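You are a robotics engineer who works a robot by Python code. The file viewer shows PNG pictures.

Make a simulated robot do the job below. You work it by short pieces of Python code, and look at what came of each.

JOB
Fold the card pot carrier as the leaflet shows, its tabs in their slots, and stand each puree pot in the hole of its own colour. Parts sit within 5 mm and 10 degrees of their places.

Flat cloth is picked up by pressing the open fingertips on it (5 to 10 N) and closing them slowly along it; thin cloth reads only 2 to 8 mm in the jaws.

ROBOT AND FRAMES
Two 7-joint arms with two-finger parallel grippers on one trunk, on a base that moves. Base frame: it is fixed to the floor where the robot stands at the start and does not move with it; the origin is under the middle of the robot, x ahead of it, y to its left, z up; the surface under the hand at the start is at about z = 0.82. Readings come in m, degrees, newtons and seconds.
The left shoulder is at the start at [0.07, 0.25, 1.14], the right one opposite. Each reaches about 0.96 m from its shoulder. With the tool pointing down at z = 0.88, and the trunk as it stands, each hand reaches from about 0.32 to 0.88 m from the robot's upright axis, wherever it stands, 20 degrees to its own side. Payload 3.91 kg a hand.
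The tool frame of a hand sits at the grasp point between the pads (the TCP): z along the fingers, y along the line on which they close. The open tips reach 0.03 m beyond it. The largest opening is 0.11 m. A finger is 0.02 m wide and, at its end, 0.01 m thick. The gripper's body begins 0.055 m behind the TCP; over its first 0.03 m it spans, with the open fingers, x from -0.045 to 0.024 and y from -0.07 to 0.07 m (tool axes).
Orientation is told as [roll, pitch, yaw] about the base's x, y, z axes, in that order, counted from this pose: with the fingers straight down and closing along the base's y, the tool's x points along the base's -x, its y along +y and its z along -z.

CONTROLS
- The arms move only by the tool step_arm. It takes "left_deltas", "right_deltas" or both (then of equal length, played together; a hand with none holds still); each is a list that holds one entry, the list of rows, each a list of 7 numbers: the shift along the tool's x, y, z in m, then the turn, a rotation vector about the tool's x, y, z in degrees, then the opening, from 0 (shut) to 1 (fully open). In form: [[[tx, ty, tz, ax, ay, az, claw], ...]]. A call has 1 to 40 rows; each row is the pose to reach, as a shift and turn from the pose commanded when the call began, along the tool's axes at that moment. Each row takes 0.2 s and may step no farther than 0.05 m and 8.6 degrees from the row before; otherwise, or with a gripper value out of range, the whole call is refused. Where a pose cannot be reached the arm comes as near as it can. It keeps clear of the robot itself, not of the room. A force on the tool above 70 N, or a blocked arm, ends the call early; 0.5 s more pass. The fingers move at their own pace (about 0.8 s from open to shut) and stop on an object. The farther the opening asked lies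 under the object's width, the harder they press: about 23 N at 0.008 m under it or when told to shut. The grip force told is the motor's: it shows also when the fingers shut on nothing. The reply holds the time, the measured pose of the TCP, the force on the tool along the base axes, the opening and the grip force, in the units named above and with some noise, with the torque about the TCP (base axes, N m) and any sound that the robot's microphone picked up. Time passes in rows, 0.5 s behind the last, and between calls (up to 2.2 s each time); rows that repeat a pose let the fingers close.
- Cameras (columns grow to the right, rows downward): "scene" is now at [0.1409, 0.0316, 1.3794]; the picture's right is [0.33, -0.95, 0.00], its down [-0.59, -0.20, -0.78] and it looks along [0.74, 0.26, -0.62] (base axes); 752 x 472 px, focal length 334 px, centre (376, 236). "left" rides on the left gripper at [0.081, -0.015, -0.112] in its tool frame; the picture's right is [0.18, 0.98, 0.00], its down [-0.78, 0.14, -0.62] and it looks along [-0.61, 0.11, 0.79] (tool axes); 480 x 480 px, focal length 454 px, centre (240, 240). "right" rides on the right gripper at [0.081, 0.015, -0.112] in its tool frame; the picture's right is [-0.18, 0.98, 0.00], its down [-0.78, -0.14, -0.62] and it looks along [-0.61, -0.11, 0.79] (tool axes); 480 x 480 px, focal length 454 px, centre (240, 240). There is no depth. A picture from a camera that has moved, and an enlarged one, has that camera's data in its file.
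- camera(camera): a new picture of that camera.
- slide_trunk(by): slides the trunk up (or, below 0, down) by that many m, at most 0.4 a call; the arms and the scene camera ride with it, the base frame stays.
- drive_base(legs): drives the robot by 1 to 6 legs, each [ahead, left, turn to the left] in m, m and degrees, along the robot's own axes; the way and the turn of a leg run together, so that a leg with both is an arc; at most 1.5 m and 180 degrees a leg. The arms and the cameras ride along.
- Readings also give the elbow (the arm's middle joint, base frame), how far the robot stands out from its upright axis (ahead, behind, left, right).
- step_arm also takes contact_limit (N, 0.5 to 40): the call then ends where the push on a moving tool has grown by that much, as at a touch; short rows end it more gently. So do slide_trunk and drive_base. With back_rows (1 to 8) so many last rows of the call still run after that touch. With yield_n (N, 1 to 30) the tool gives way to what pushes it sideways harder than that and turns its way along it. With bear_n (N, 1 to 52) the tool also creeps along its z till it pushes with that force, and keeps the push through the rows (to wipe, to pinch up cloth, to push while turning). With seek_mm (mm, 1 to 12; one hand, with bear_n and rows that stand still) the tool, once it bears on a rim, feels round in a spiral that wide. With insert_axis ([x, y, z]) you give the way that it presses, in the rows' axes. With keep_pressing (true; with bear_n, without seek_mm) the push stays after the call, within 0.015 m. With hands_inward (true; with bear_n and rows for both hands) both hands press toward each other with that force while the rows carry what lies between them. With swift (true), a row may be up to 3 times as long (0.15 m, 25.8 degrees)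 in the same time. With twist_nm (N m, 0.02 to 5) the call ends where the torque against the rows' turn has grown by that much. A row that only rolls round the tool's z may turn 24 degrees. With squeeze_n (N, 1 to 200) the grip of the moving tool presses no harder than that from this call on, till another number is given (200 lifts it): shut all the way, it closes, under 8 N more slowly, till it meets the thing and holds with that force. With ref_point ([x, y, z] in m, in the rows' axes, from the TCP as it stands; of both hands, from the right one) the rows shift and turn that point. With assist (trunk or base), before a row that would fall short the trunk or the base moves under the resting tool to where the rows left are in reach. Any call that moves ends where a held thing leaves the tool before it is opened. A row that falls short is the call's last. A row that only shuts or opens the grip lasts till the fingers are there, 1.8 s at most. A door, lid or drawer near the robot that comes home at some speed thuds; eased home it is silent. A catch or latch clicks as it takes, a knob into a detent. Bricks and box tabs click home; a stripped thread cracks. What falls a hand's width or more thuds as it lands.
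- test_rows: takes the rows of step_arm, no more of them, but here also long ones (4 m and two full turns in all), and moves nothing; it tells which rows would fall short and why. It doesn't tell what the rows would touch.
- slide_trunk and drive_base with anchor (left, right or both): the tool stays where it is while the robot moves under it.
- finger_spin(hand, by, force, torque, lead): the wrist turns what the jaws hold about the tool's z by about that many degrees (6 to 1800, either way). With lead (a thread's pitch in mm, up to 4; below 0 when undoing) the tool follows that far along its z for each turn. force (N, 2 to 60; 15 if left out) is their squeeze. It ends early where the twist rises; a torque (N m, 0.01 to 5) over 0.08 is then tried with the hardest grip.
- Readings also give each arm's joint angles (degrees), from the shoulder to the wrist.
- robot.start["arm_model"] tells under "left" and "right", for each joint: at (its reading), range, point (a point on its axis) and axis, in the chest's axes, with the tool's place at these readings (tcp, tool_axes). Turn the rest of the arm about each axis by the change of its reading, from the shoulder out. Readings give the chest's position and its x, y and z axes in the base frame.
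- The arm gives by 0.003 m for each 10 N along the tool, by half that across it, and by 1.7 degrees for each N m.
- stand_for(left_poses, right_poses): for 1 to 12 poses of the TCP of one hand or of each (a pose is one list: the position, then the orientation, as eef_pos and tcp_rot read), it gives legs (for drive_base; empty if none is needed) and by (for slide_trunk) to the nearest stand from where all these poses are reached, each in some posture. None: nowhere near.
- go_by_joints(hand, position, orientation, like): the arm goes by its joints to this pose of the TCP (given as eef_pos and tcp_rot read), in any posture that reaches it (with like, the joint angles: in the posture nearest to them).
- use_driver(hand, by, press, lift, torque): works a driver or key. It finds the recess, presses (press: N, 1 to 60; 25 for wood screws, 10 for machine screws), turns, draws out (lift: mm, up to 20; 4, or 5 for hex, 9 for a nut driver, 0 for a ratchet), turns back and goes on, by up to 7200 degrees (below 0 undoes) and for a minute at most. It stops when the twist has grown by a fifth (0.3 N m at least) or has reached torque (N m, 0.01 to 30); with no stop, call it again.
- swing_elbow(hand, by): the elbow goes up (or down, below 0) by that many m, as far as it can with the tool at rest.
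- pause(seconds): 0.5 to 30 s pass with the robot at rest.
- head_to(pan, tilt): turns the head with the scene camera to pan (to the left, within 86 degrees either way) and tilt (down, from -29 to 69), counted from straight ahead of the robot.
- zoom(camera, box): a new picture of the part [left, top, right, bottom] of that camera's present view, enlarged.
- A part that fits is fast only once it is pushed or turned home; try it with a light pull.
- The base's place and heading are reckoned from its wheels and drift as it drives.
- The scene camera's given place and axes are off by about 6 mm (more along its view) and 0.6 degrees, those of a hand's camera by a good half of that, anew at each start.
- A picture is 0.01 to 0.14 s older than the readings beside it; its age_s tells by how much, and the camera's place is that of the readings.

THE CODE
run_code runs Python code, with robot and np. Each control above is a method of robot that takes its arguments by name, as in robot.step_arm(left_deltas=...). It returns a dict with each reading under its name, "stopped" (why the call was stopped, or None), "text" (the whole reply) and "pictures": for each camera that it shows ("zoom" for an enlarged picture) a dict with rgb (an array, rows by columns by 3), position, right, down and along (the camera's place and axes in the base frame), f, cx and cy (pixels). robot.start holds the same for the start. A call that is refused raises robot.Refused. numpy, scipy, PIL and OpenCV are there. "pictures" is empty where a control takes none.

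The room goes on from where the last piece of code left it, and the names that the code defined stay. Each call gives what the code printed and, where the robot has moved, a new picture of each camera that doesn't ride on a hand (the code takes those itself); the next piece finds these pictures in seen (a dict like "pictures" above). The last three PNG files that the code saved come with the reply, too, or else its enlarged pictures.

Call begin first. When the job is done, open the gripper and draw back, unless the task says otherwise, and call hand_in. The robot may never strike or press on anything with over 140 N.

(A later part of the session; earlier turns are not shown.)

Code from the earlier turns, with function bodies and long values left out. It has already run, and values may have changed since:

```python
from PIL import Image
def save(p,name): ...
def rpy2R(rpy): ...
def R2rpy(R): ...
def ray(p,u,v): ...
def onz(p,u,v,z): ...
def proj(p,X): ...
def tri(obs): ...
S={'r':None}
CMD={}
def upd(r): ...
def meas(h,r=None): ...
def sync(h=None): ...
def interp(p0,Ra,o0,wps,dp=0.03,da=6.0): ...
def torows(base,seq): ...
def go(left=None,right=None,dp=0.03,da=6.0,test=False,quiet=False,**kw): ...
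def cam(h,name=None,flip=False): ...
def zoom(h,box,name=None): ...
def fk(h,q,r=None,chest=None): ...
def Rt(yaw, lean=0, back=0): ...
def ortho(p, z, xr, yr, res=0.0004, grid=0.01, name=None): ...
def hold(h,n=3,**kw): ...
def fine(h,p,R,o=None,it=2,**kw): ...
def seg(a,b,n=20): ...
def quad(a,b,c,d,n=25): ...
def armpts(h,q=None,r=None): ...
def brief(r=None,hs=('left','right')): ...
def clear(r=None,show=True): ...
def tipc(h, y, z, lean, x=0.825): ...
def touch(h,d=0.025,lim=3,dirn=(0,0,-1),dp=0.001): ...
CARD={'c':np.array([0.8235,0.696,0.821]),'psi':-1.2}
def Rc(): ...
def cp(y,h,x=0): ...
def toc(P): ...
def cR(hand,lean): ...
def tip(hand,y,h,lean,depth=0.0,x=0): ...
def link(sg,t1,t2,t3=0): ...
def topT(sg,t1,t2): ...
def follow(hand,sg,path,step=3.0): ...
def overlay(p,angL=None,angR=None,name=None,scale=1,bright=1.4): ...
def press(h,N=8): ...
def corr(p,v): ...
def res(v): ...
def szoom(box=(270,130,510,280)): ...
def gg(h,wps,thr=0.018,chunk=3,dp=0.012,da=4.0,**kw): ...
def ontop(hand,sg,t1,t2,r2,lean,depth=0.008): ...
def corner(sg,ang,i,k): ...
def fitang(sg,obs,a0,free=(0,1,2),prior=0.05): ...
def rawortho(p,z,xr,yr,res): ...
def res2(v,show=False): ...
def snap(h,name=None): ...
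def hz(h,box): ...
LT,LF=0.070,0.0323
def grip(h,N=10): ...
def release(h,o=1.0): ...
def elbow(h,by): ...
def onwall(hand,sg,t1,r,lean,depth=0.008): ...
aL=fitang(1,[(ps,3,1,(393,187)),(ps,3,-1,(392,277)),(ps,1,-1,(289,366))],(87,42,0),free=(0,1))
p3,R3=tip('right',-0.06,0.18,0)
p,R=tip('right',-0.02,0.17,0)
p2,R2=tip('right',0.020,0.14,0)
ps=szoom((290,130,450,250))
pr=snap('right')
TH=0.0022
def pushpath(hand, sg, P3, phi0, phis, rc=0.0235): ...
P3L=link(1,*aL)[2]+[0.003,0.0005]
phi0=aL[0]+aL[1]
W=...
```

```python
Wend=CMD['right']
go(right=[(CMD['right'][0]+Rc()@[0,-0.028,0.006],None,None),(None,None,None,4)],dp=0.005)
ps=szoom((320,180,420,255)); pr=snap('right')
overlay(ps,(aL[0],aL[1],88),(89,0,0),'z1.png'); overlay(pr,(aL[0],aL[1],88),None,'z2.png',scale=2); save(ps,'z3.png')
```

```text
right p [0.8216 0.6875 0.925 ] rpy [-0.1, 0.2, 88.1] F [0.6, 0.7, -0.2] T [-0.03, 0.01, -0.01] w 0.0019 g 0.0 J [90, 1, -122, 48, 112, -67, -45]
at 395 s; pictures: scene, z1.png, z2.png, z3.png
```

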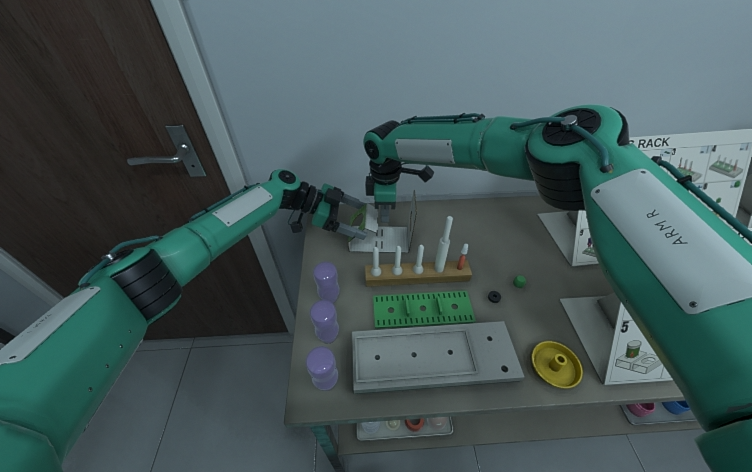

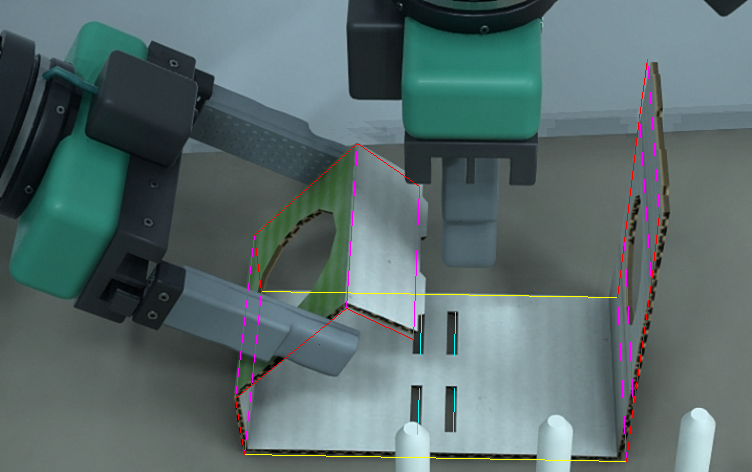

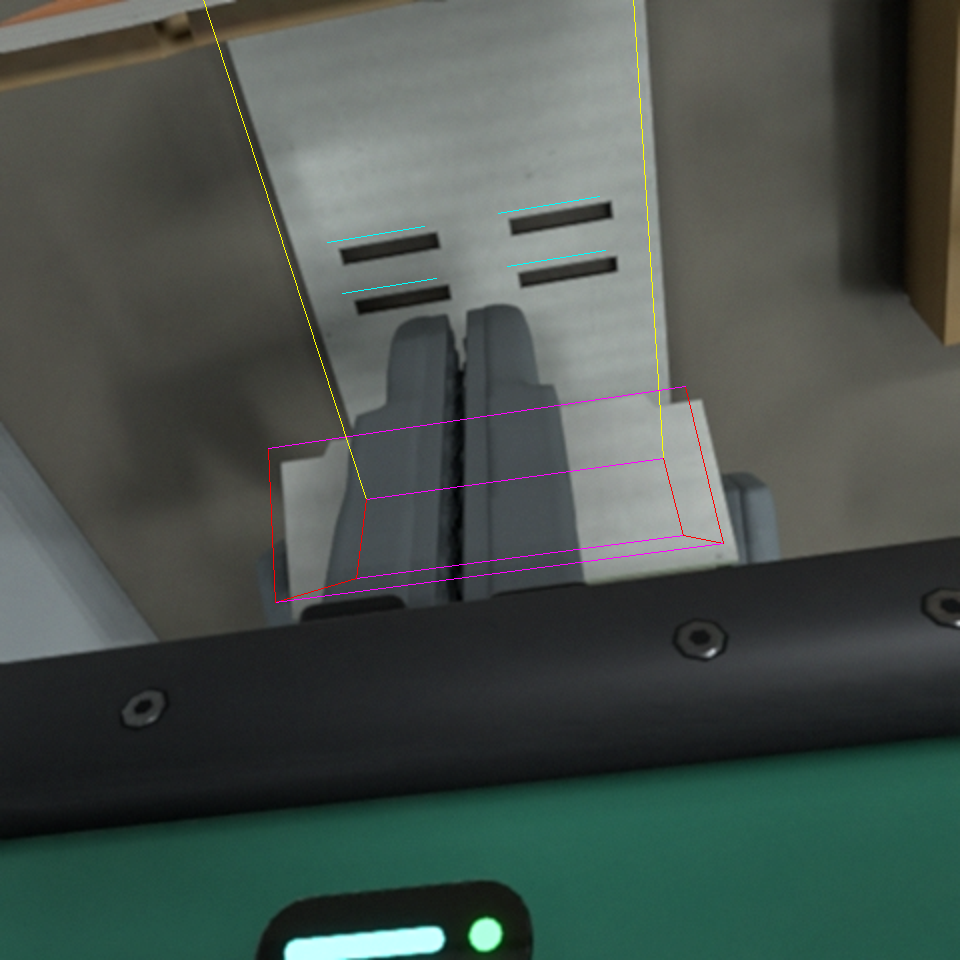

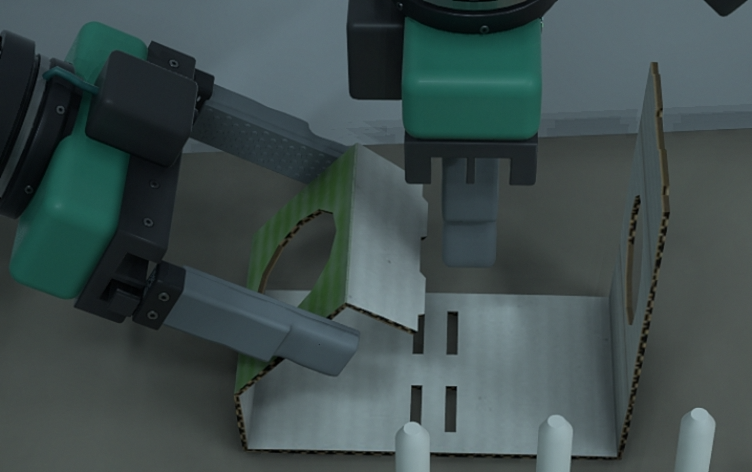

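```python
go(right=[(Wend[0]+Rc()@[0,0.002,-0.0005],None,None),(None,None,None,15)],dp=0.004,contact_limit=12)
go(right=[(Wend[0]+Rc()@[0,-0.028,0.006],None,None)],dp=0.006,quiet=True)
sync('right')
p,R=tip('right',-0.01,0.175,0); p2,R2=tip('right',-0.09,0.175,10)
gg('right',[(p,R,None),(p2,R2,1.0)],chunk=8); release('right')
elbow('right',0.08)
p,R=ontop('right',-1,88,0,0.058,36,depth=0.004); p2,R2=onwall('right',-1,88,0.020,37,depth=0.009)
p0_,R0_=tip('right',-0.085,0.13,25)
gg('right',[(p0_,R0_,None),(p,R,None),(p2,R2,None)],chunk=3); fine('right',p2,R2); clear()
ps=szoom((320,180,420,255)); pr=snap('right')
overlay(ps,(aL[0],aL[1],88),(88,0,0),'z1.png'); overlay(pr,None,(88,0,0),'z2.png')
```

```text
right p [0.8212 0.7163 0.9176] rpy [0.0, 0.4, 88.2] F [-0.8, -2.0, 1.9] T [-0.09, -0.01, -0.02] w 0.0019 g 0.0 J [88, -3, -120, 43, 112, -68, -45]
right p [0.82   0.601  1.0284] rpy [0.4, -9.9, 88.6] F [0.7, 0.1, -0.6] T [-0.03, -0.03, 0.0] w 0.1099 g 0.1 J [98, 18, -115, 64, 116, -68, -50]
left clear ['0.040 cam-table', '0.062 body-wall', '0.074 fore-wall'] | right clear ['0.082 body-wall', '0.090 body-tallpeg', '0.104 fore-wall'] | arms ['0.202 body-body', '0.214 wrist-body']
right elbow [0.5284, 0.4079, 1.3961] [ 111.    8. -145.   64.  149.  -55.  -63.]
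right p [0.819  0.604  0.8571] rpy [-0.2, -37.1, 88.9] F [-0.1, 0.3, 0.0] T [0.04, -0.01, 0.02] w 0.1099 g 0.1 J [78, 21, -111, 53, 138, -48, -81]
left clear ['0.040 cam-table', '0.064 body-wall', '0.075 fore-wall'] | right clear ['0.036 fore-leaf1', '0.046 body-tallpeg', '0.053 body-pegs'] | arms ['0.187 body-body', '0.201 body-wrist']
right p [0.8192 0.6032 0.8591] rpy [-0.1, -37.0, 88.7] F [0.7, -0.1, 0.2] T [-0.03, 0.0, -0.01] w 0.1099 g 0.1 J [78, 21, -111, 54, 138, -48, -80]
left clear ['0.040 cam-table', '0.064 body-wall', '0.075 fore-wall'] | right clear ['0.037 fore-leaf1', '0.046 body-tallpeg', '0.054 body-pegs'] | arms ['0.188 body-body', '0.202 body-wrist']
at 417 s; pictures: scene, z1.png, z2.png
```

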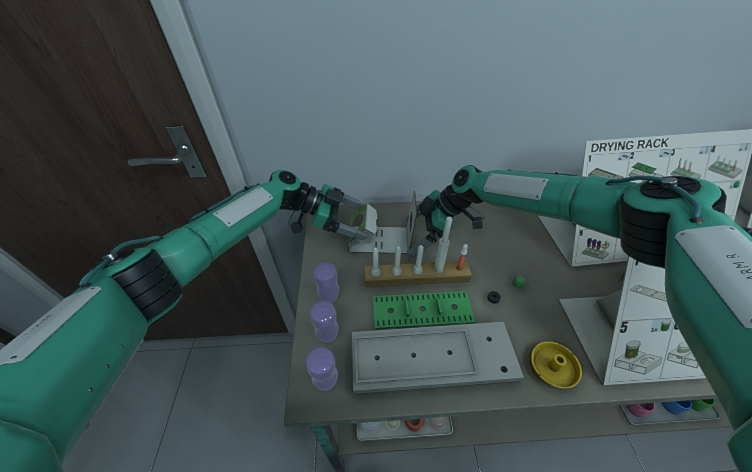

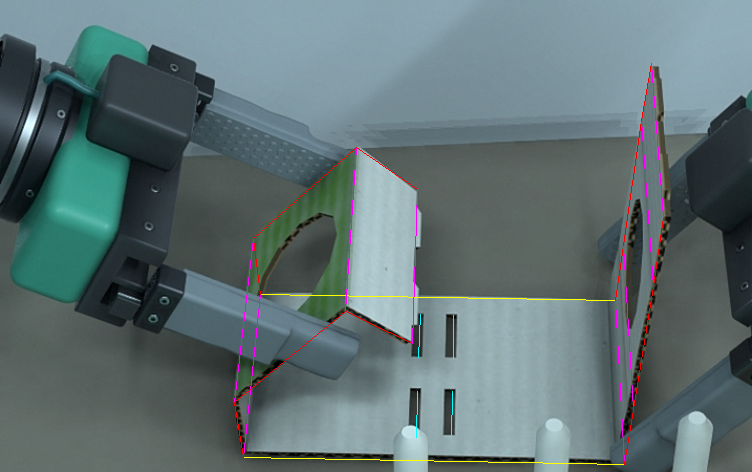

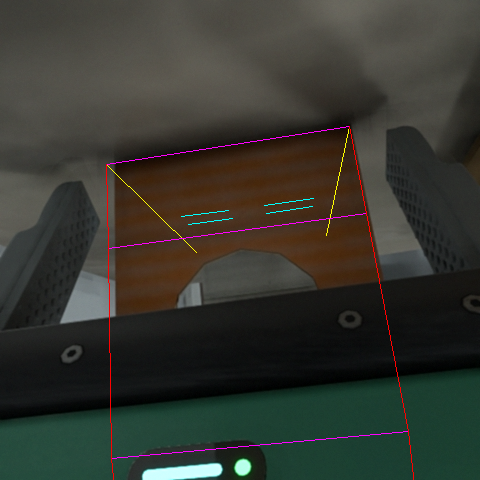

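```python
CARD['c']=np.array([0.8220,0.6968,0.8225])
go(right=[(CMD['right'][0]+[0,0.001,0],None,None)],quiet=True)
grip('right',12)
sync('left')
a0=(90,40.6)
gg('left',follow('left',1,[a0,(68,80)],step=2.5),chunk=8,thr=0.02); brief(hs=['right'])
overlay(szoom((320,180,420,255)),(68,80,88),(88,0,0),'z1.png')
gg('left',follow('left',1,[(68,80),(61,112)],step=2.0),chunk=8,thr=0.02,contact_limit=12); brief(hs=['right'])
hold('left',18,quiet=True)
overlay(szoom((320,180,420,255)),(61,112,88),(88,0,0),'z2.png')
```

```text
right p [0.8208 0.6039 0.8602] rpy [0.3, -37.2, 88.5] F [-0.1, 0.3, 0.4] T [0.0, -0.04, 0.03] w 0.0913 g 10.1 J [78, 21, -111, 53, 138, -49, -80]
left p [0.8249 0.7577 0.8901] rpy [-0.4, -45.0, -91.1] F [-0.4, -3.2, -0.4] T [-0.18, -0.05, -0.01] w 0.091 g 12.9 J [66, 19, -78, 51, 115, -61, -76]
left clear ['0.065 body-wall', '0.074 cam-table', '0.078 fore-wall'] | right clear ['0.037 fore-leaf1', '0.047 body-tallpeg', '0.054 body-pegs'] | arms ['0.167 body-body', '0.181 body-wrist']
right p [0.8209 0.6043 0.8601] rpy [0.3, -37.3, 88.6] F [-0.1, 2.8, 0.0] T [0.14, 0.01, 0.07] w 0.0913 g 10.9 J [78, 21, -111, 53, 138, -49, -81]
left p [0.8232 0.7493 0.8737] rpy [-0.1, -19.9, -91.3] F [0.0, -2.4, 0.2] T [-0.07, 0.02, 0.03] w 0.091 g 12.9 J [74, 13, -93, 51, 100, -63, -59]
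left clear ['0.065 body-pegs', '0.068 body-wall', '0.084 fore-wall'] | right clear ['0.037 fore-leaf1', '0.047 body-tallpeg', '0.054 body-pegs'] | arms ['0.125 body-body', '0.138 wrist-body']
right p [0.8209 0.6041 0.8602] rpy [0.4, -37.2, 88.7] F [-1.1, 2.8, 0.9] T [0.11, -0.03, 0.03] w 0.0913 g 10.9 J [78, 21, -111, 52, 138, -49, -81]
at 430 s; pictures: scene, z1.png, z2.png
```

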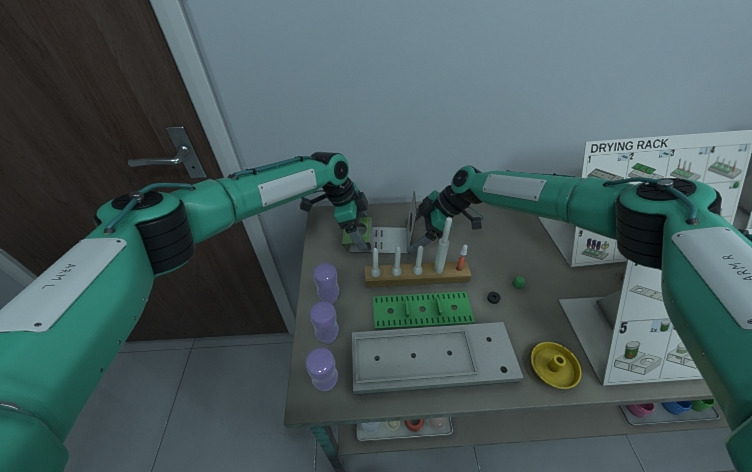

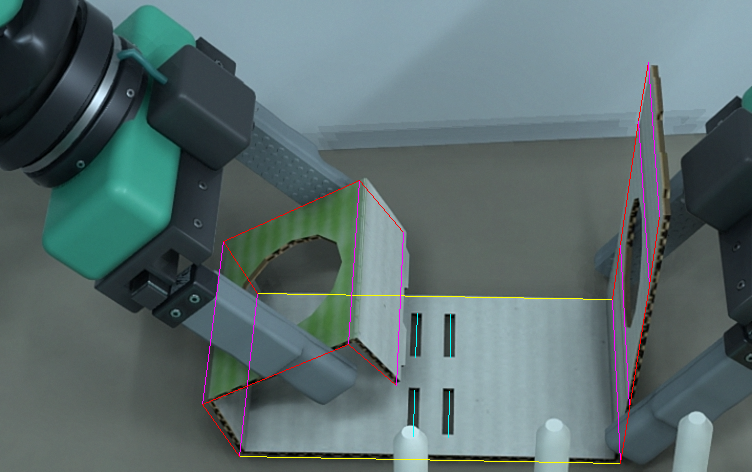

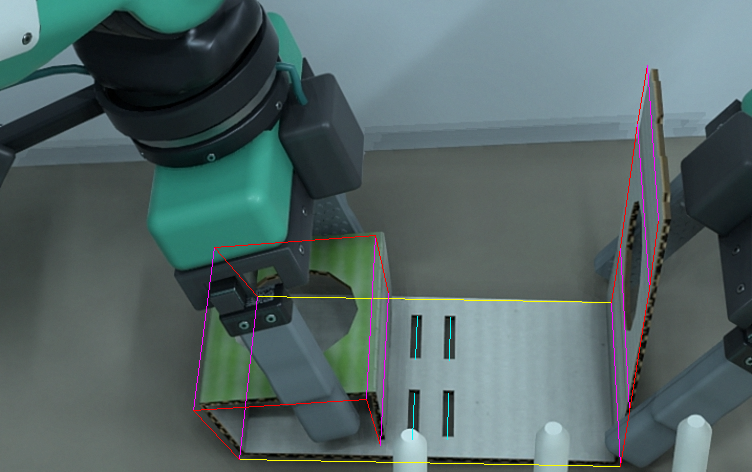

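```python
gg('left',follow('left',1,[(61,112),(70,92),(86,76)],step=2.5),chunk=9,thr=0.02); brief(hs=['right'])
release('left'); hold('left',5,quiet=True)
ps=szoom((320,190,420,255)); pl=snap('left')
overlay(ps,(86,76,88),(88,0,0),'z1.png'); overlay(pl,(86,76,88),None,'z2.png',scale=2); save(ps,'z3.png')
```

```text
left p [0.8235 0.7401 0.8865] rpy [-0.4, -30.6, -91.2] F [1.0, 0.6, 0.5] T [0.03, 0.0, 0.0] w 0.091 g 13.2 J [72, 16, -89, 52, 106, -60, -64]
left clear ['0.068 body-wall', '0.070 body-pegs', '0.083 fore-wall'] | right clear ['0.038 fore-leaf1', '0.047 body-tallpeg', '0.054 body-pegs'] | arms ['0.131 body-body', '0.145 body-wrist']
right p [0.8208 0.6035 0.8603] rpy [0.3, -37.1, 88.7] F [-0.4, -1.3, -0.5] T [-0.02, 0.01, 0.09] w 0.0913 g 11.0 J [78, 21, -111, 53, 138, -49, -81]
at 437 s; pictures: scene, z1.png, z2.png, z3.png
```

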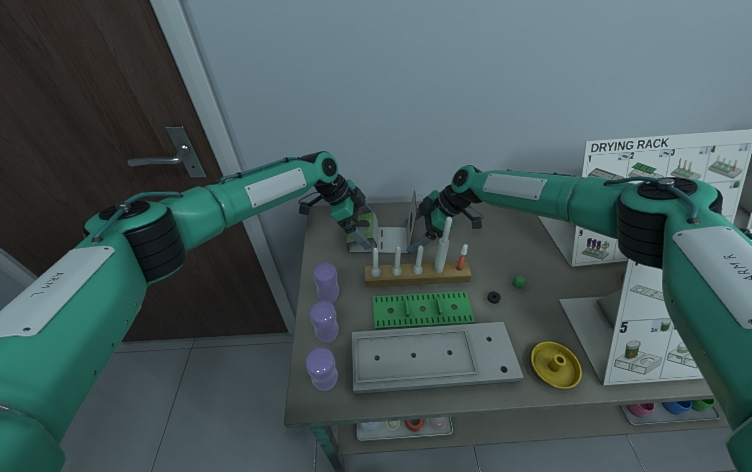

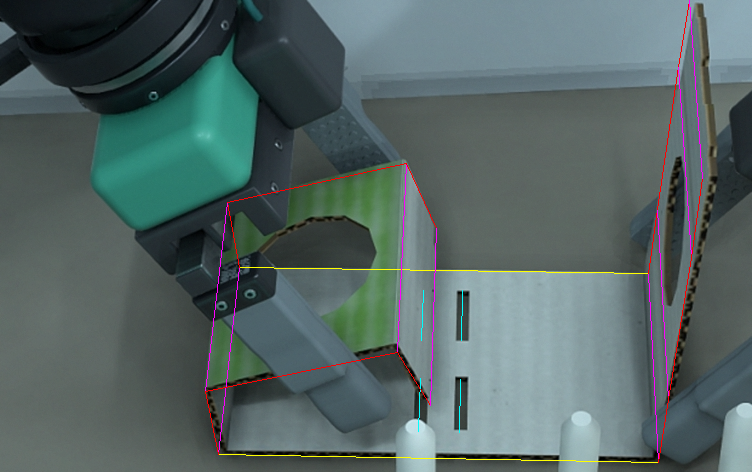

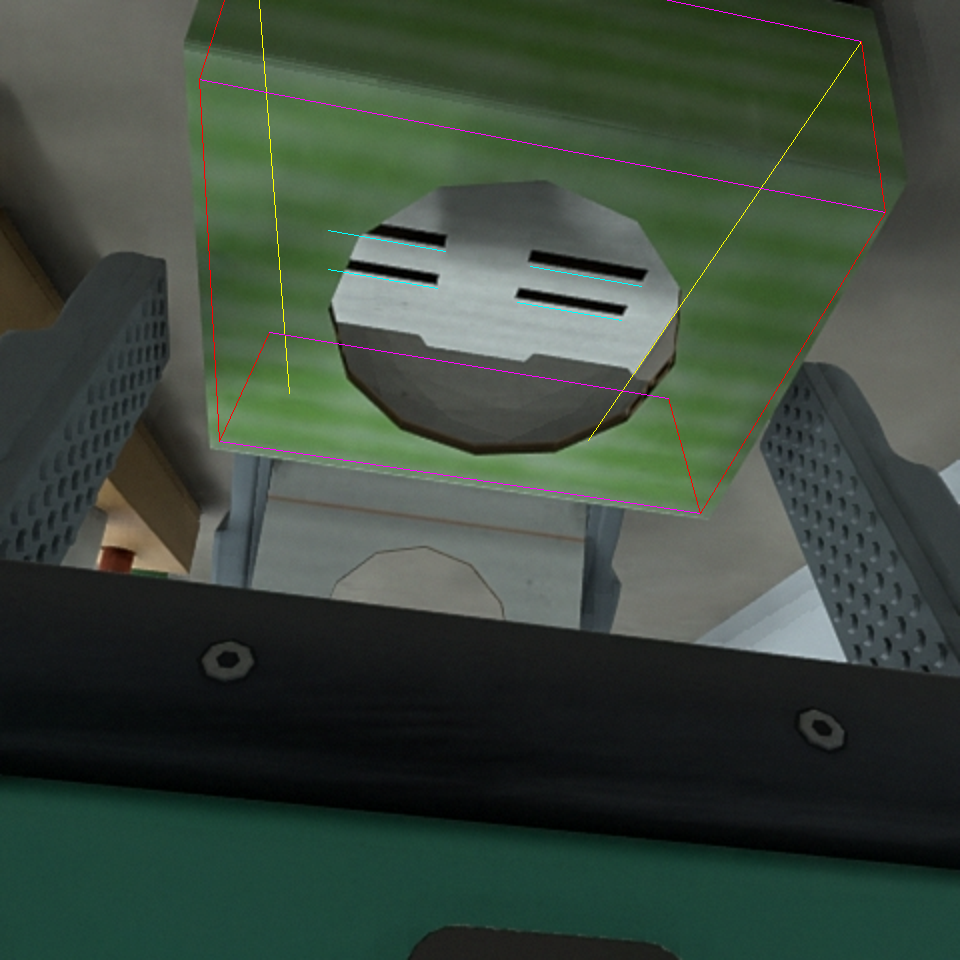

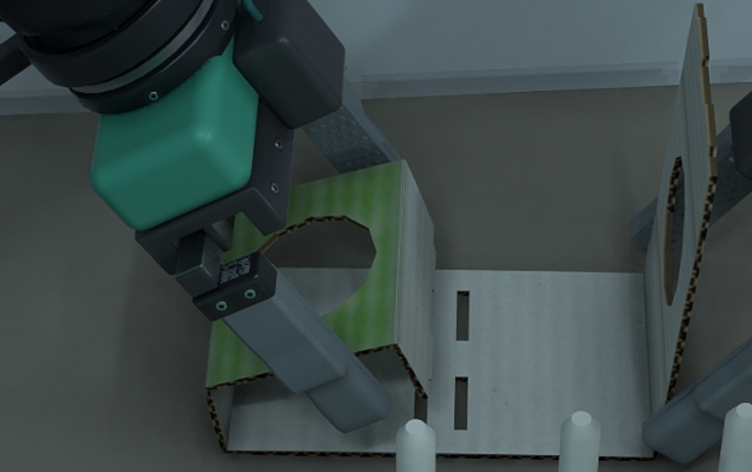

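```python
grip('left',12)
go(left=follow('left',1,[(86,76),(87,87)],step=1.5),contact_limit=8); hold('left',3,quiet=True); brief(hs=['right'])
ps=szoom((350,215,410,255)); save(ps,'z1.png'); pl=snap('left'); overlay(pl,(87,87,88),None,'z2.png',scale=2)
q=hz('left',[150,80,370,300]); Image.fromarray(np.clip(q['rgb']*1.5,0,255).astype('uint8')).save('z3.png')
```

```text
left p [0.8221 0.7406 0.8853] rpy [-0.1, -30.6, -91.2] F [0.3, 0.6, 1.4] T [0.07, -0.05, 0.03] w 0.0911 g 11.0 J [72, 16, -88, 52, 106, -60, -64]
left p [0.8223 0.7349 0.8779] rpy [-0.1, -18.6, -91.4] F [-0.3, 0.6, 0.2] T [-0.01, -0.04, -0.02] w 0.0911 g 10.8 J [75, 11, -94, 50, 99, -64, -57]
right p [0.8208 0.6035 0.8602] rpy [0.4, -37.2, 88.4] F [0.2, 0.1, 0.9] T [0.02, 0.06, 0.02] w 0.0913 g 10.4 J [78, 21, -111, 53, 138, -49, -80]
at 441 s; pictures: scene, z1.png, z2.png, z3.png
```

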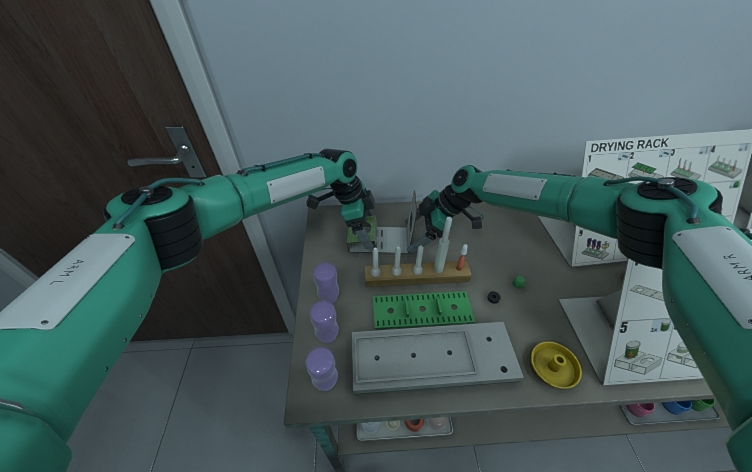

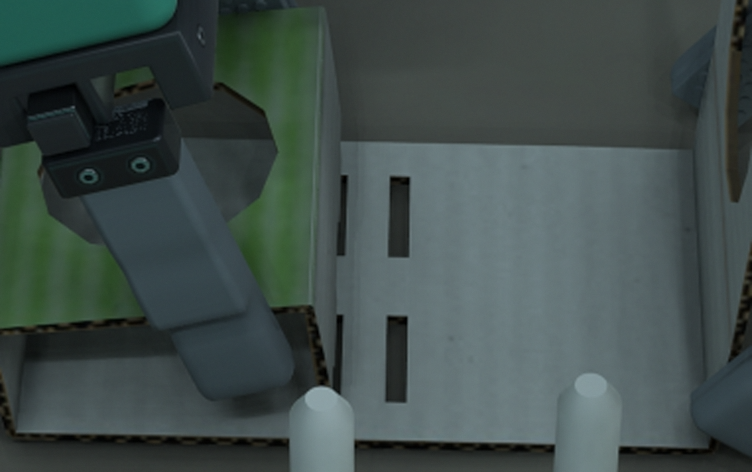

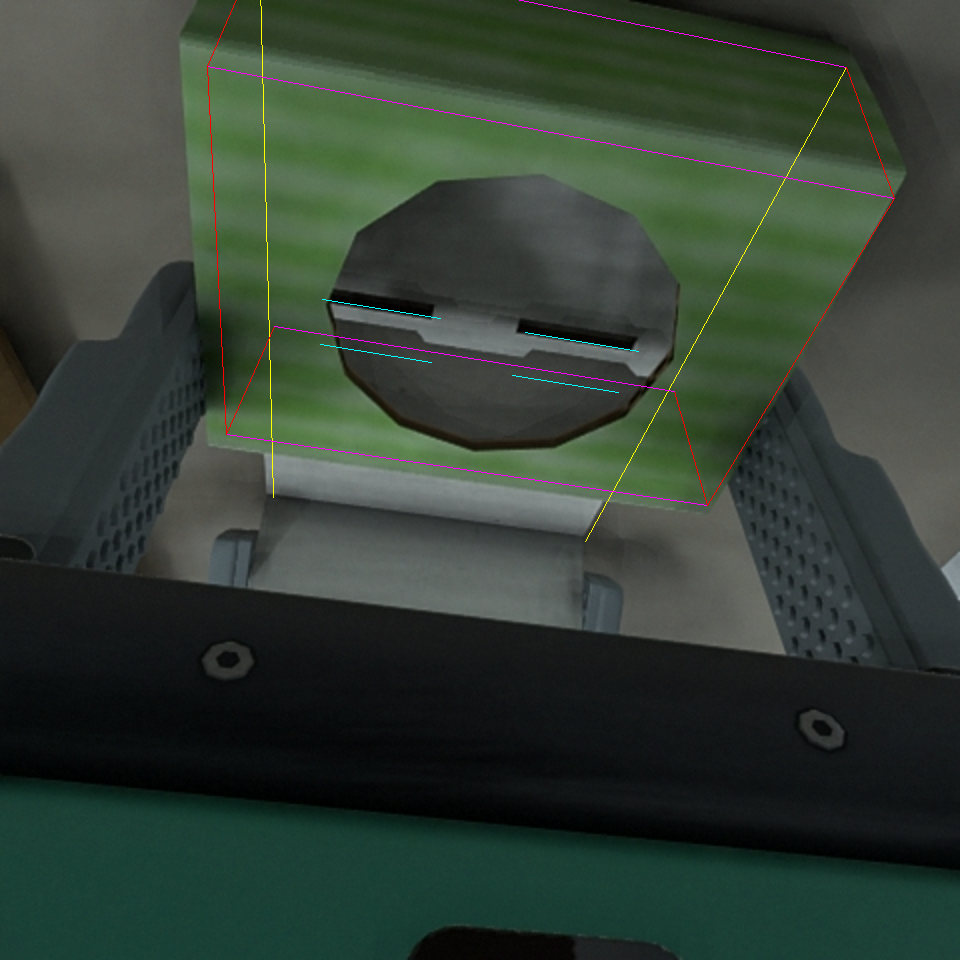

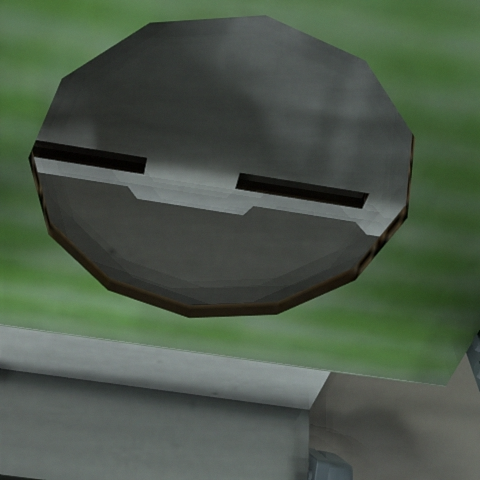

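```python
def lookL():
    ps=szoom((350,215,410,255)); Image.fromarray(np.clip(ps['rgb']*1.5,0,255).astype('uint8')).save('z1.png')
    q=hz('left',[150,80,370,300]); Image.fromarray(np.clip(q['rgb']*1.7,0,255).astype('uint8')).save('z2.png')
go(left=follow('left',1,[(87,87),(91,87)],step=0.5),contact_limit=6); hold('left',3); brief(hs=['right'])
lookL()
```

```text
left p [0.8236 0.7313 0.8744] rpy [-0.2, -14.9, -91.5] F [0.5, 0.4, -0.2] T [-0.03, -0.06, 0.02] w 0.0911 g 10.6 J [76, 9, -96, 49, 97, -65, -55]
left p [0.8235 0.7308 0.8745] rpy [-0.2, -14.8, -91.5] F [0.7, 0.2, -0.2] T [-0.03, -0.07, 0.07] w 0.0911 g 11.0 J [76, 9, -96, 49, 97, -65, -55]
right p [0.8209 0.6034 0.8602] rpy [0.5, -37.2, 88.3] F [-0.5, -0.6, 0.7] T [-0.02, 0.05, -0.03] w 0.0913 g 10.5 J [78, 21, -111, 53, 138, -49, -80]
at 444 s; pictures: scene, z1.png, z2.png
```

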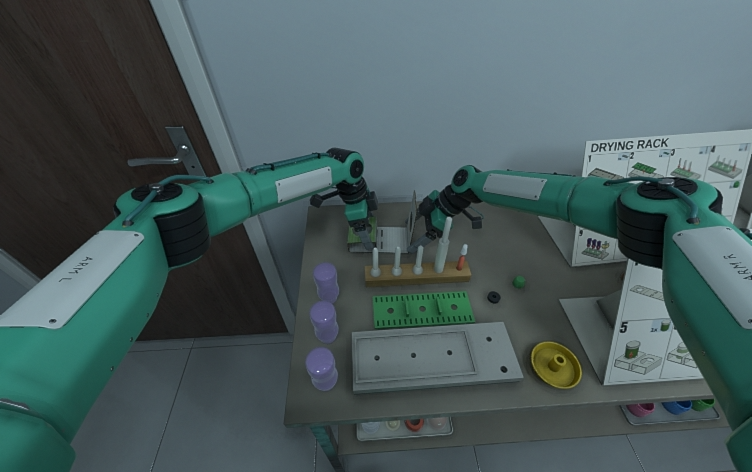

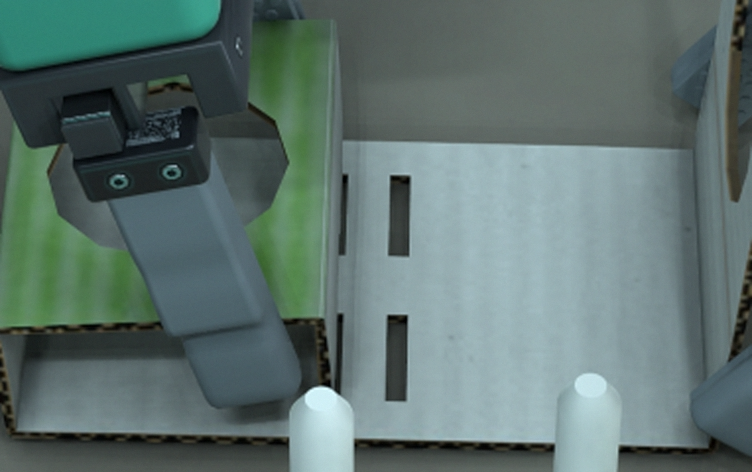

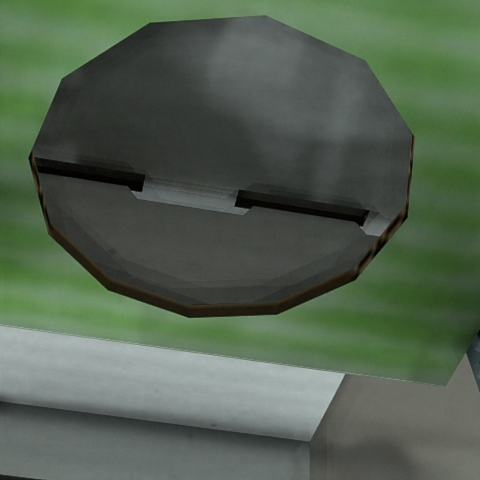

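```python
go(left=follow('left',1,[(91,87),(92.5,90)],step=0.4),contact_limit=6); hold('left',3); brief(hs=['right'])
lookL()
```

```text
left p [0.8246 0.7295 0.8714] rpy [-0.2, -10.5, -91.6] F [-1.7, -1.7, -0.3] T [-0.06, -0.05, 0.0] w 0.0911 g 10.8 J [76, 7, -98, 47, 95, -67, -53]
  > heard: click, click
left p [0.8245 0.7294 0.8715] rpy [-0.1, -10.5, -91.7] F [-1.2, -1.6, -0.6] T [-0.05, -0.05, -0.09] w 0.0911 g 10.6 J [76, 7, -98, 47, 95, -67, -53]
right p [0.8207 0.6038 0.8605] rpy [0.6, -37.5, 88.2] F [1.1, 2.0, 0.2] T [0.13, 0.11, -0.12] w 0.0913 g 10.9 J [78, 21, -111, 53, 138, -49, -80]
at 448 s; pictures: scene, z1.png, z2.png
```

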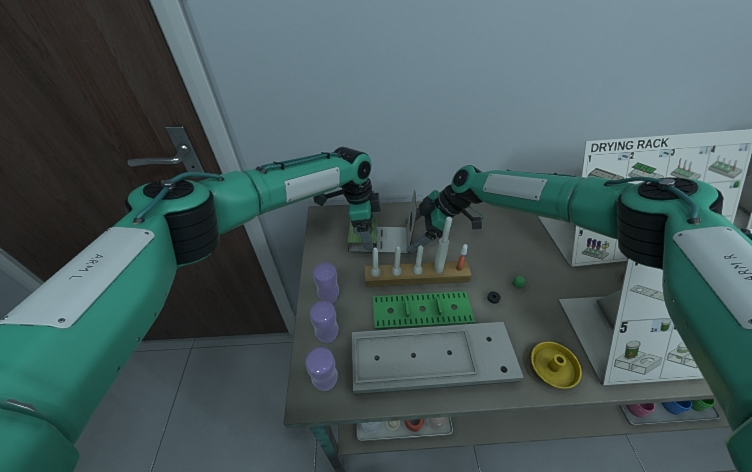

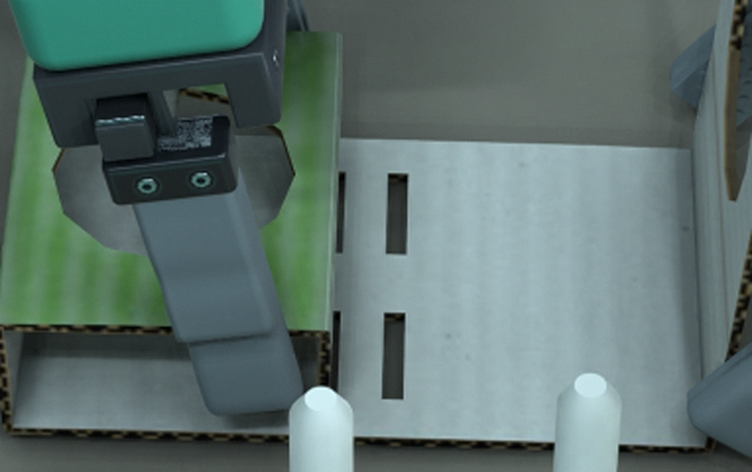

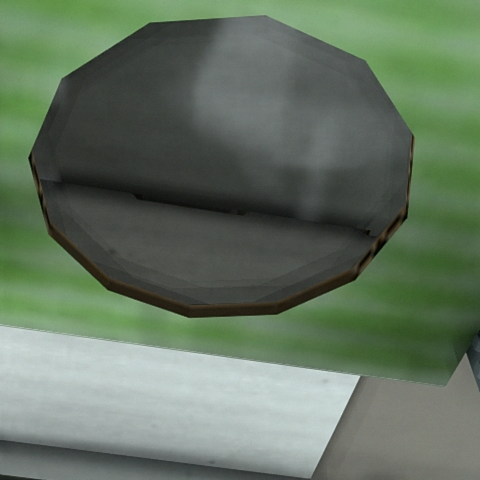

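```python
release('left'); hold('left',5); lookL()
p,R=tip('left',0.060,0.034,-20,depth=0.012); p2,R2=tip('left',0.066,0.028,-48,depth=0.014)
gg('left',[(p,R,None),(p2,R2,None)],chunk=5,thr=0.0); fine('left',p2,R2)
ps=szoom((320,190,420,255)); overlay(ps,(90,90,90),(88,0,0),'z3.png')
```

```text
left p [0.825  0.7296 0.8713] rpy [-0.2, -10.0, -91.2] F [0.1, -0.1, 0.2] T [0.01, 0.0, 0.01] w 0.1098 g 0.0 J [76, 7, -98, 47, 95, -67, -53]
left p [0.8223 0.7757 0.8611] rpy [0.6, -47.9, -92.2] F [0.2, -0.8, -0.1] T [0.0, 0.01, 0.0] w 0.1098 g 0.0 J [63, 19, -78, 47, 119, -60, -84]
left clear ['0.036 cam-table', '0.065 body-wall', '0.066 body-table'] | right clear ['0.038 fore-leaf1', '0.047 body-tallpeg', '0.053 body-pegs'] | arms ['0.185 body-body', '0.201 body-wrist']
left p [0.8228 0.7727 0.8623] rpy [0.3, -48.0, -92.1] F [-0.3, 0.4, 0.0] T [-0.03, -0.04, 0.01] w 0.1098 g 0.0 J [63, 19, -77, 46, 119, -61, -85]
at 454 s; pictures: scene, z1.png, z2.png, z3.png
```

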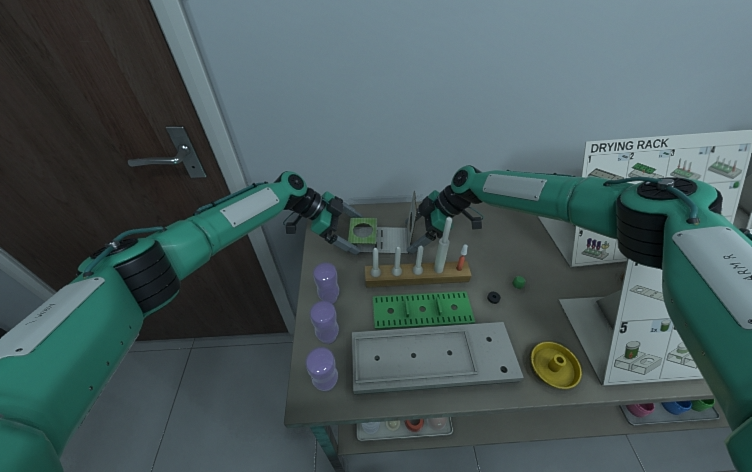

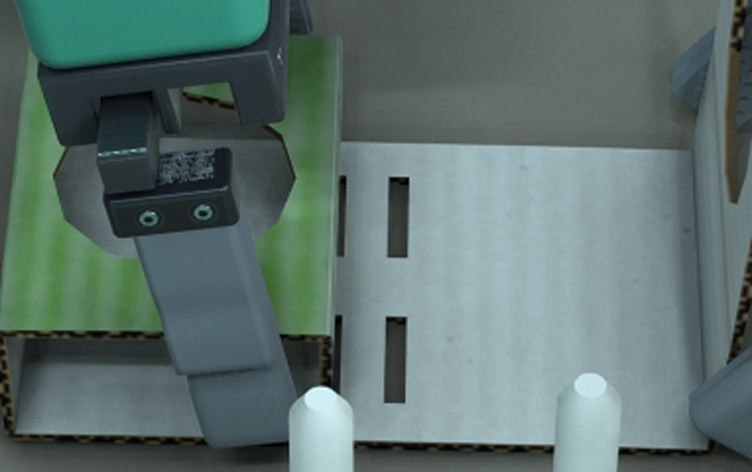

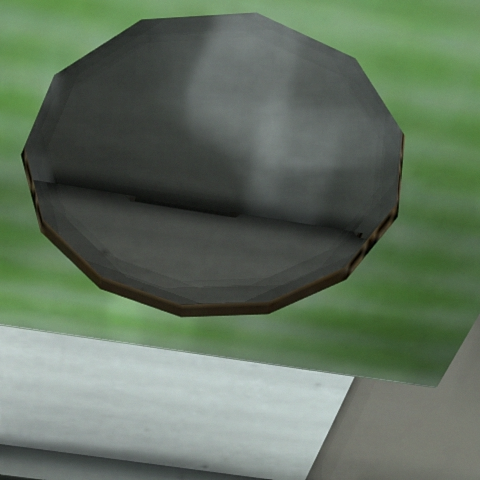

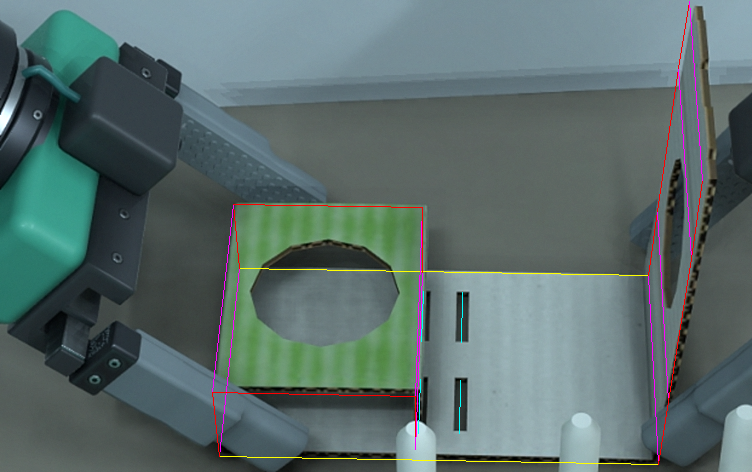

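```python
grip('left',12)
release('right')
p,R=ontop('right',-1,88,0,0.048,38,depth=0.008); gg('right',[(p,R,None)],chunk=4)
elbow('right',0.08)
p,R=ontop('right',-1,88,0,0.048,52,depth=0.008); gg('right',[(p,R,None)],chunk=1); fine('right',p,R); clear()
ps=szoom((330,180,450,260)); pr=snap('right')
overlay(ps,(90,90,90),(88,0,0),'z1.png'); overlay(pr,None,(88,0,0),'z2.png')
```

```text
left p [0.8229 0.7724 0.862 ] rpy [0.0, -47.9, -91.5] F [-0.1, -0.6, 0.1] T [0.0, -0.04, -0.01] w 0.0915 g 11.4 J [63, 19, -77, 46, 119, -61, -84]
right p [0.8187 0.6035 0.9228] rpy [-0.1, -37.6, 88.4] F [0.3, 1.3, 0.1] T [0.0, -0.02, 0.02] w 0.1098 g 0.2 J [84, 24, -111, 60, 137, -49, -75]
left clear ['0.035 cam-table', '0.063 body-wall', '0.065 body-table'] | right clear ['0.046 body-tallpeg', '0.062 fore-leaf1', '0.073 wrist-tallpeg'] | arms ['0.196 body-body', '0.211 wrist-body']
right elbow [0.5318, 0.3257, 1.2608] [  91.   21. -127.   60.  156.  -45.  -84.]
right p [0.8194 0.5982 0.9178] rpy [0.2, -52.1, 88.4] F [1.1, 0.4, 0.4] T [0.0, 0.01, 0.04] w 0.1098 g 0.0 J [80, 26, -110, 57, 157, -50, -93]
left clear ['0.037 cam-table', '0.065 body-wall', '0.067 body-table'] | right clear ['0.026 fore-leaf1', '0.046 body-tallpeg', '0.062 body-pegs'] | arms ['0.216 body-body', '0.231 wrist-body']
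right p [0.8195 0.5976 0.9182] rpy [-0.6, -52.2, 89.0] F [-0.1, 0.3, 0.2] T [-0.03, 0.01, 0.0] w 0.1098 g 0.0 J [79, 27, -107, 57, 153, -50, -92]
left clear ['0.036 cam-table', '0.065 body-wall', '0.066 body-table'] | right clear ['0.020 fore-leaf1', '0.046 body-tallpeg', '0.062 body-pegs'] | arms ['0.215 body-body', '0.231 wrist-body']
at 464 s; pictures: scene, z1.png, z2.png
```

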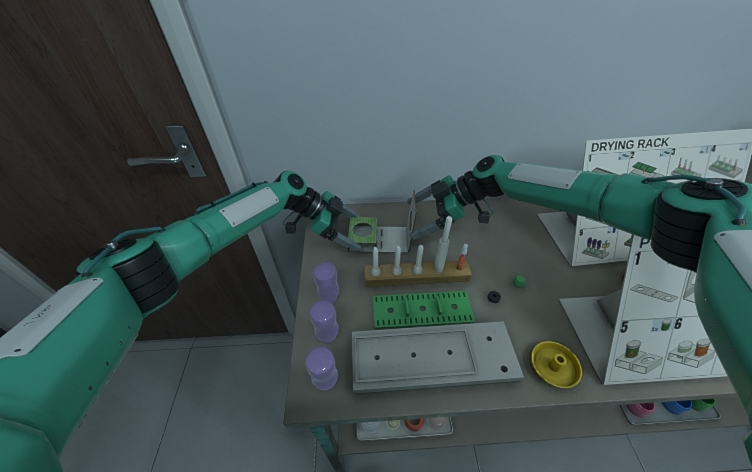

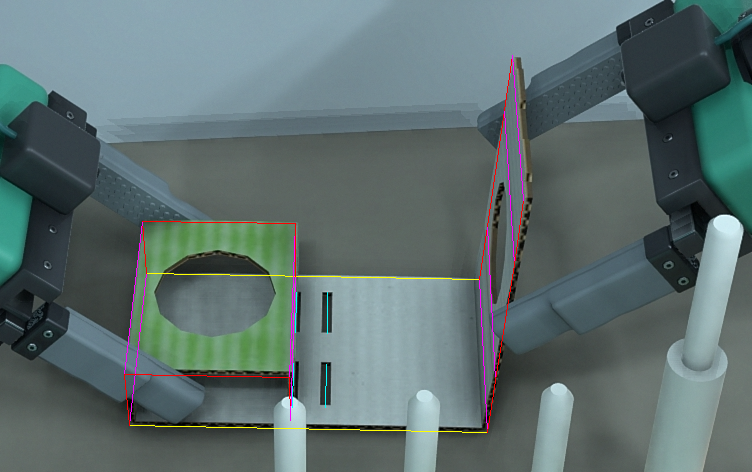

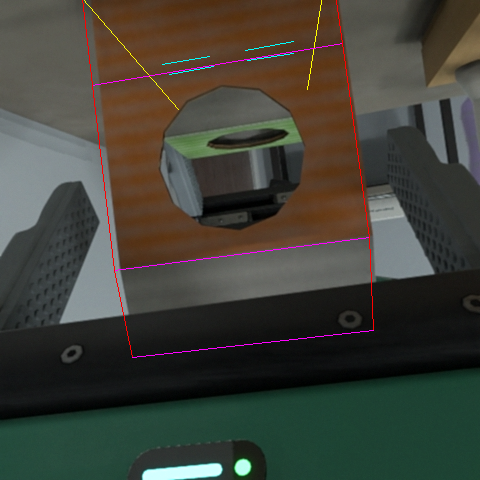

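```python
if grip('right',10):
    gg('right',follow('right',-1,[(87.5,0),(86,45)],step=2.5),chunk=10,thr=0.015); brief(hs=['left'])
    ok=gg('right',follow('right',-1,[(86,45),(82,78)],step=2.5),chunk=4,thr=0.02); brief(hs=['left'])
    hold('right',12,quiet=True)
    overlay(szoom((320,170,440,250)),(90,90,90),(82,78,0),'z1.png')
    if ok:
        gg('right',follow('right',-1,[(82,78),(86,50)],step=2.5),chunk=12,thr=0.0)
        release('right')
        p,R=ontop('right',-1,87,43,0.048,30,depth=0.010); gg('right',[(p,R,None)],chunk=4)
        elbow('right',0.08)
        p,R=ontop('right',-1,87,43,0.048,52,depth=0.012); gg('right',[(p,R,None)],chunk=1); fine('right',p,R); clear()
        ps=szoom((330,180,450,260)); pr=snap('right')
        overlay(ps,(90,90,90),(87,43,0),'z2.png'); overlay(pr,None,(87,43,0),'z3.png')
```

```text
right p [0.8195 0.5976 0.9182] rpy [-0.1, -51.8, 88.7] F [-0.5, -1.7, 0.9] T [-0.06, -0.04, 0.01] w 0.0915 g 8.1 J [79, 26, -107, 57, 153, -50, -91]
right p [0.8203 0.6451 0.9189] rpy [-0.3, -8.6, 88.1] F [-1.9, 1.1, 3.4] T [0.13, 0.15, -0.12] w 0.0916 g 9.1 J [92, 8, -125, 56, 120, -57, -50]
  > heard: click, click
left clear ['0.037 cam-table', '0.062 body-wall', '0.067 body-table'] | right clear ['0.074 body-pegs', '0.075 body-tallpeg', '0.078 body-wall'] | arms ['0.120 body-body', '0.133 wrist-body']
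left p [0.8248 0.775  0.8605] rpy [0.3, -48.4, -91.5] F [0.7, -2.1, 0.6] T [-0.02, 0.03, 0.12] w 0.0915 g 11.4 J [63, 19, -77, 46, 119, -61, -84]
  > heard: click, click
right p [0.8202 0.6718 0.8954] rpy [-0.2, 20.7, 88.1] F [-2.0, 1.7, 3.4] T [-0.02, -0.01, 0.05] w 0.0915 g 8.5 J [83, -9, -122, 34, 97, -82, -44]
left clear ['0.035 cam-table', '0.063 body-wall', '0.065 body-table'] | right clear ['0.057 body-pegs', '0.074 body-wall', '0.089 fore-tallpeg'] | arms ['0.052 body-wrist', '0.053 body-body']
left p [0.8237 0.776  0.8612] rpy [0.3, -48.3, -91.6] F [1.7, -1.6, -0.1] T [-0.05, 0.02, 0.08] w 0.0915 g 11.5 J [63, 18, -77, 46, 119, -60, -85]
right p [0.8193 0.6494 0.9113] rpy [-0.1, -3.3, 87.9] F [0.6, 0.6, 0.2] T [0.05, -0.07, -0.22] w 0.0915 g 8.2 J [85, 9, -110, 54, 101, -68, -45]
left clear ['0.037 cam-table', '0.064 body-wall', '0.067 body-table'] | right clear ['0.072 body-pegs', '0.077 fore-tallpeg', '0.080 body-wall'] | arms ['0.108 body-body', '0.122 body-wrist']
right p [0.8232 0.6386 0.9119] rpy [-0.3, -29.9, 88.6] F [0.1, 0.6, -0.2] T [0.02, 0.03, 0.0] w 0.1101 g 0.1 J [77, 20, -97, 58, 112, -57, -61]
left clear ['0.036 cam-table', '0.063 body-wall', '0.066 body-table'] | right clear ['0.052 body-tallpeg', '0.059 fore-leaf1', '0.062 fore-tallpeg'] | arms ['0.152 body-body', '0.166 wrist-body']
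right elbow [0.5416, 0.354, 1.2381] [  87.   17. -119.   58.  135.  -48.  -68.]
guard stop at 5 6
right p [0.8198 0.6331 0.904 ] rpy [0.4, -52.0, 88.2] F [0.0, 0.0, 0.3] T [-0.02, 0.03, -0.02] w 0.1101 g 0.2 J [72, 24, -95, 55, 140, -52, -85]
left clear ['0.036 cam-table', '0.064 body-wall', '0.066 body-table'] | right clear ['0.014 fore-leaf1', '0.046 body-tallpeg', '0.047 upper-leaf1'] | arms ['0.179 body-body', '0.195 wrist-body']
right p [0.8221 0.6338 0.9032] rpy [-0.3, -52.0, 88.8] F [-0.1, 0.0, -0.4] T [0.01, -0.01, -0.02] w 0.1101 g 0.1 J [72, 24, -95, 54, 139, -52, -85]
left clear ['0.036 cam-table', '0.064 body-wall', '0.066 body-table'] | right clear ['0.013 fore-leaf1', '0.047 upper-leaf1', '0.047 body-tallpeg'] | arms ['0.179 body-body', '0.195 wrist-body']
at 492 s; pictures: scene, z1.png, z2.png, z3.png
```

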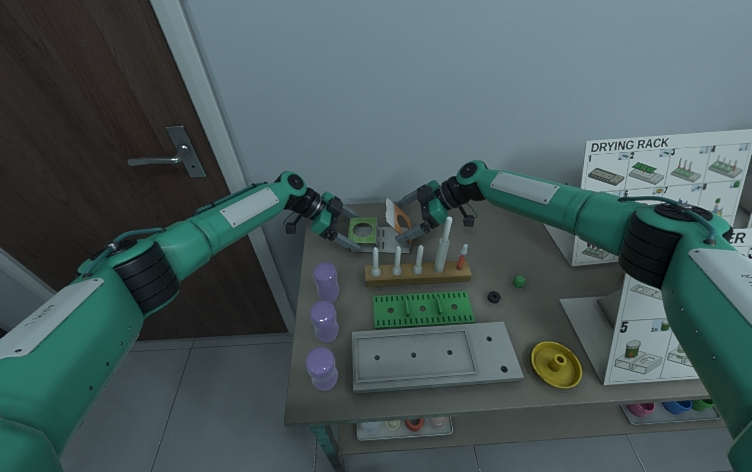

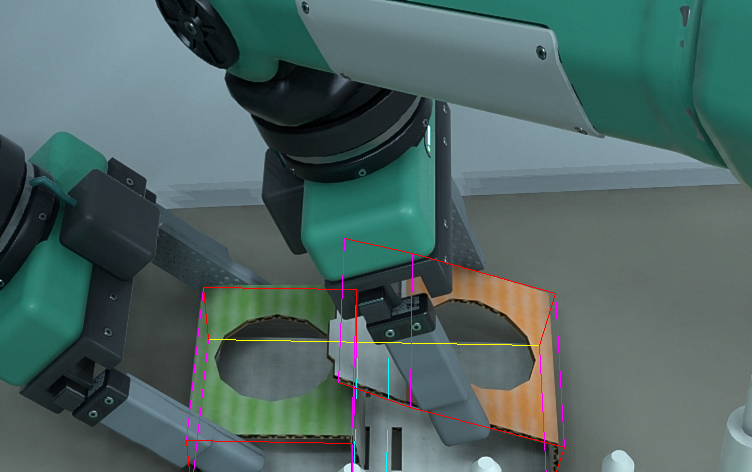

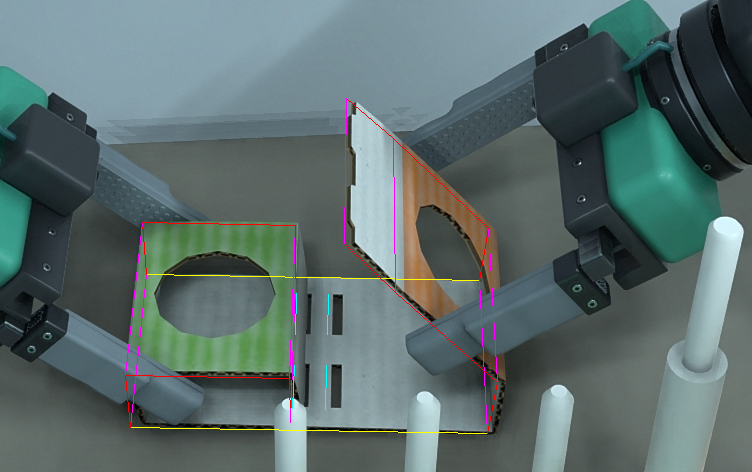

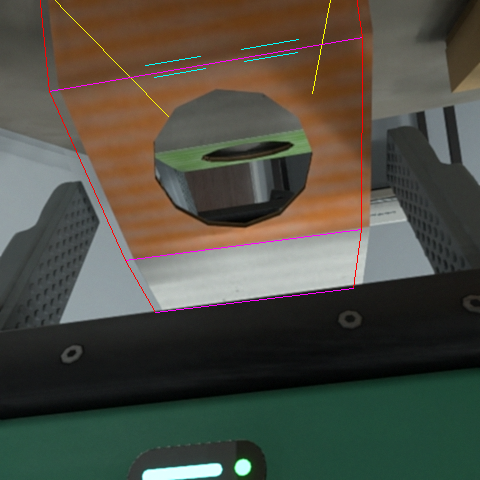

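```python
elbow('right',0.08); clear()
release('left'); hold('left',5)
ps=szoom((335,190,425,255)); Image.fromarray(np.clip(ps['rgb']*1.5,0,255).astype('uint8')).save('z1.png')
snap('left','z2.png')
```

```text
right elbow [0.5251, 0.3251, 1.1973] [  81.   21. -115.   54.  163.  -47.  -96.]
left clear ['0.037 cam-table', '0.064 body-wall', '0.067 body-table'] | right clear ['0.045 fore-leaf1', '0.047 body-tallpeg', '0.059 body-pegs'] | arms ['0.178 body-body', '0.194 wrist-body']
left p [0.8234 0.775  0.8603] rpy [0.1, -48.2, -91.7] F [-0.7, 0.0, 0.3] T [0.0, 0.02, -0.01] w 0.1097 g 0.1 J [63, 19, -77, 46, 118, -61, -84]
at 495 s; pictures: scene, z1.png, z2.png
```

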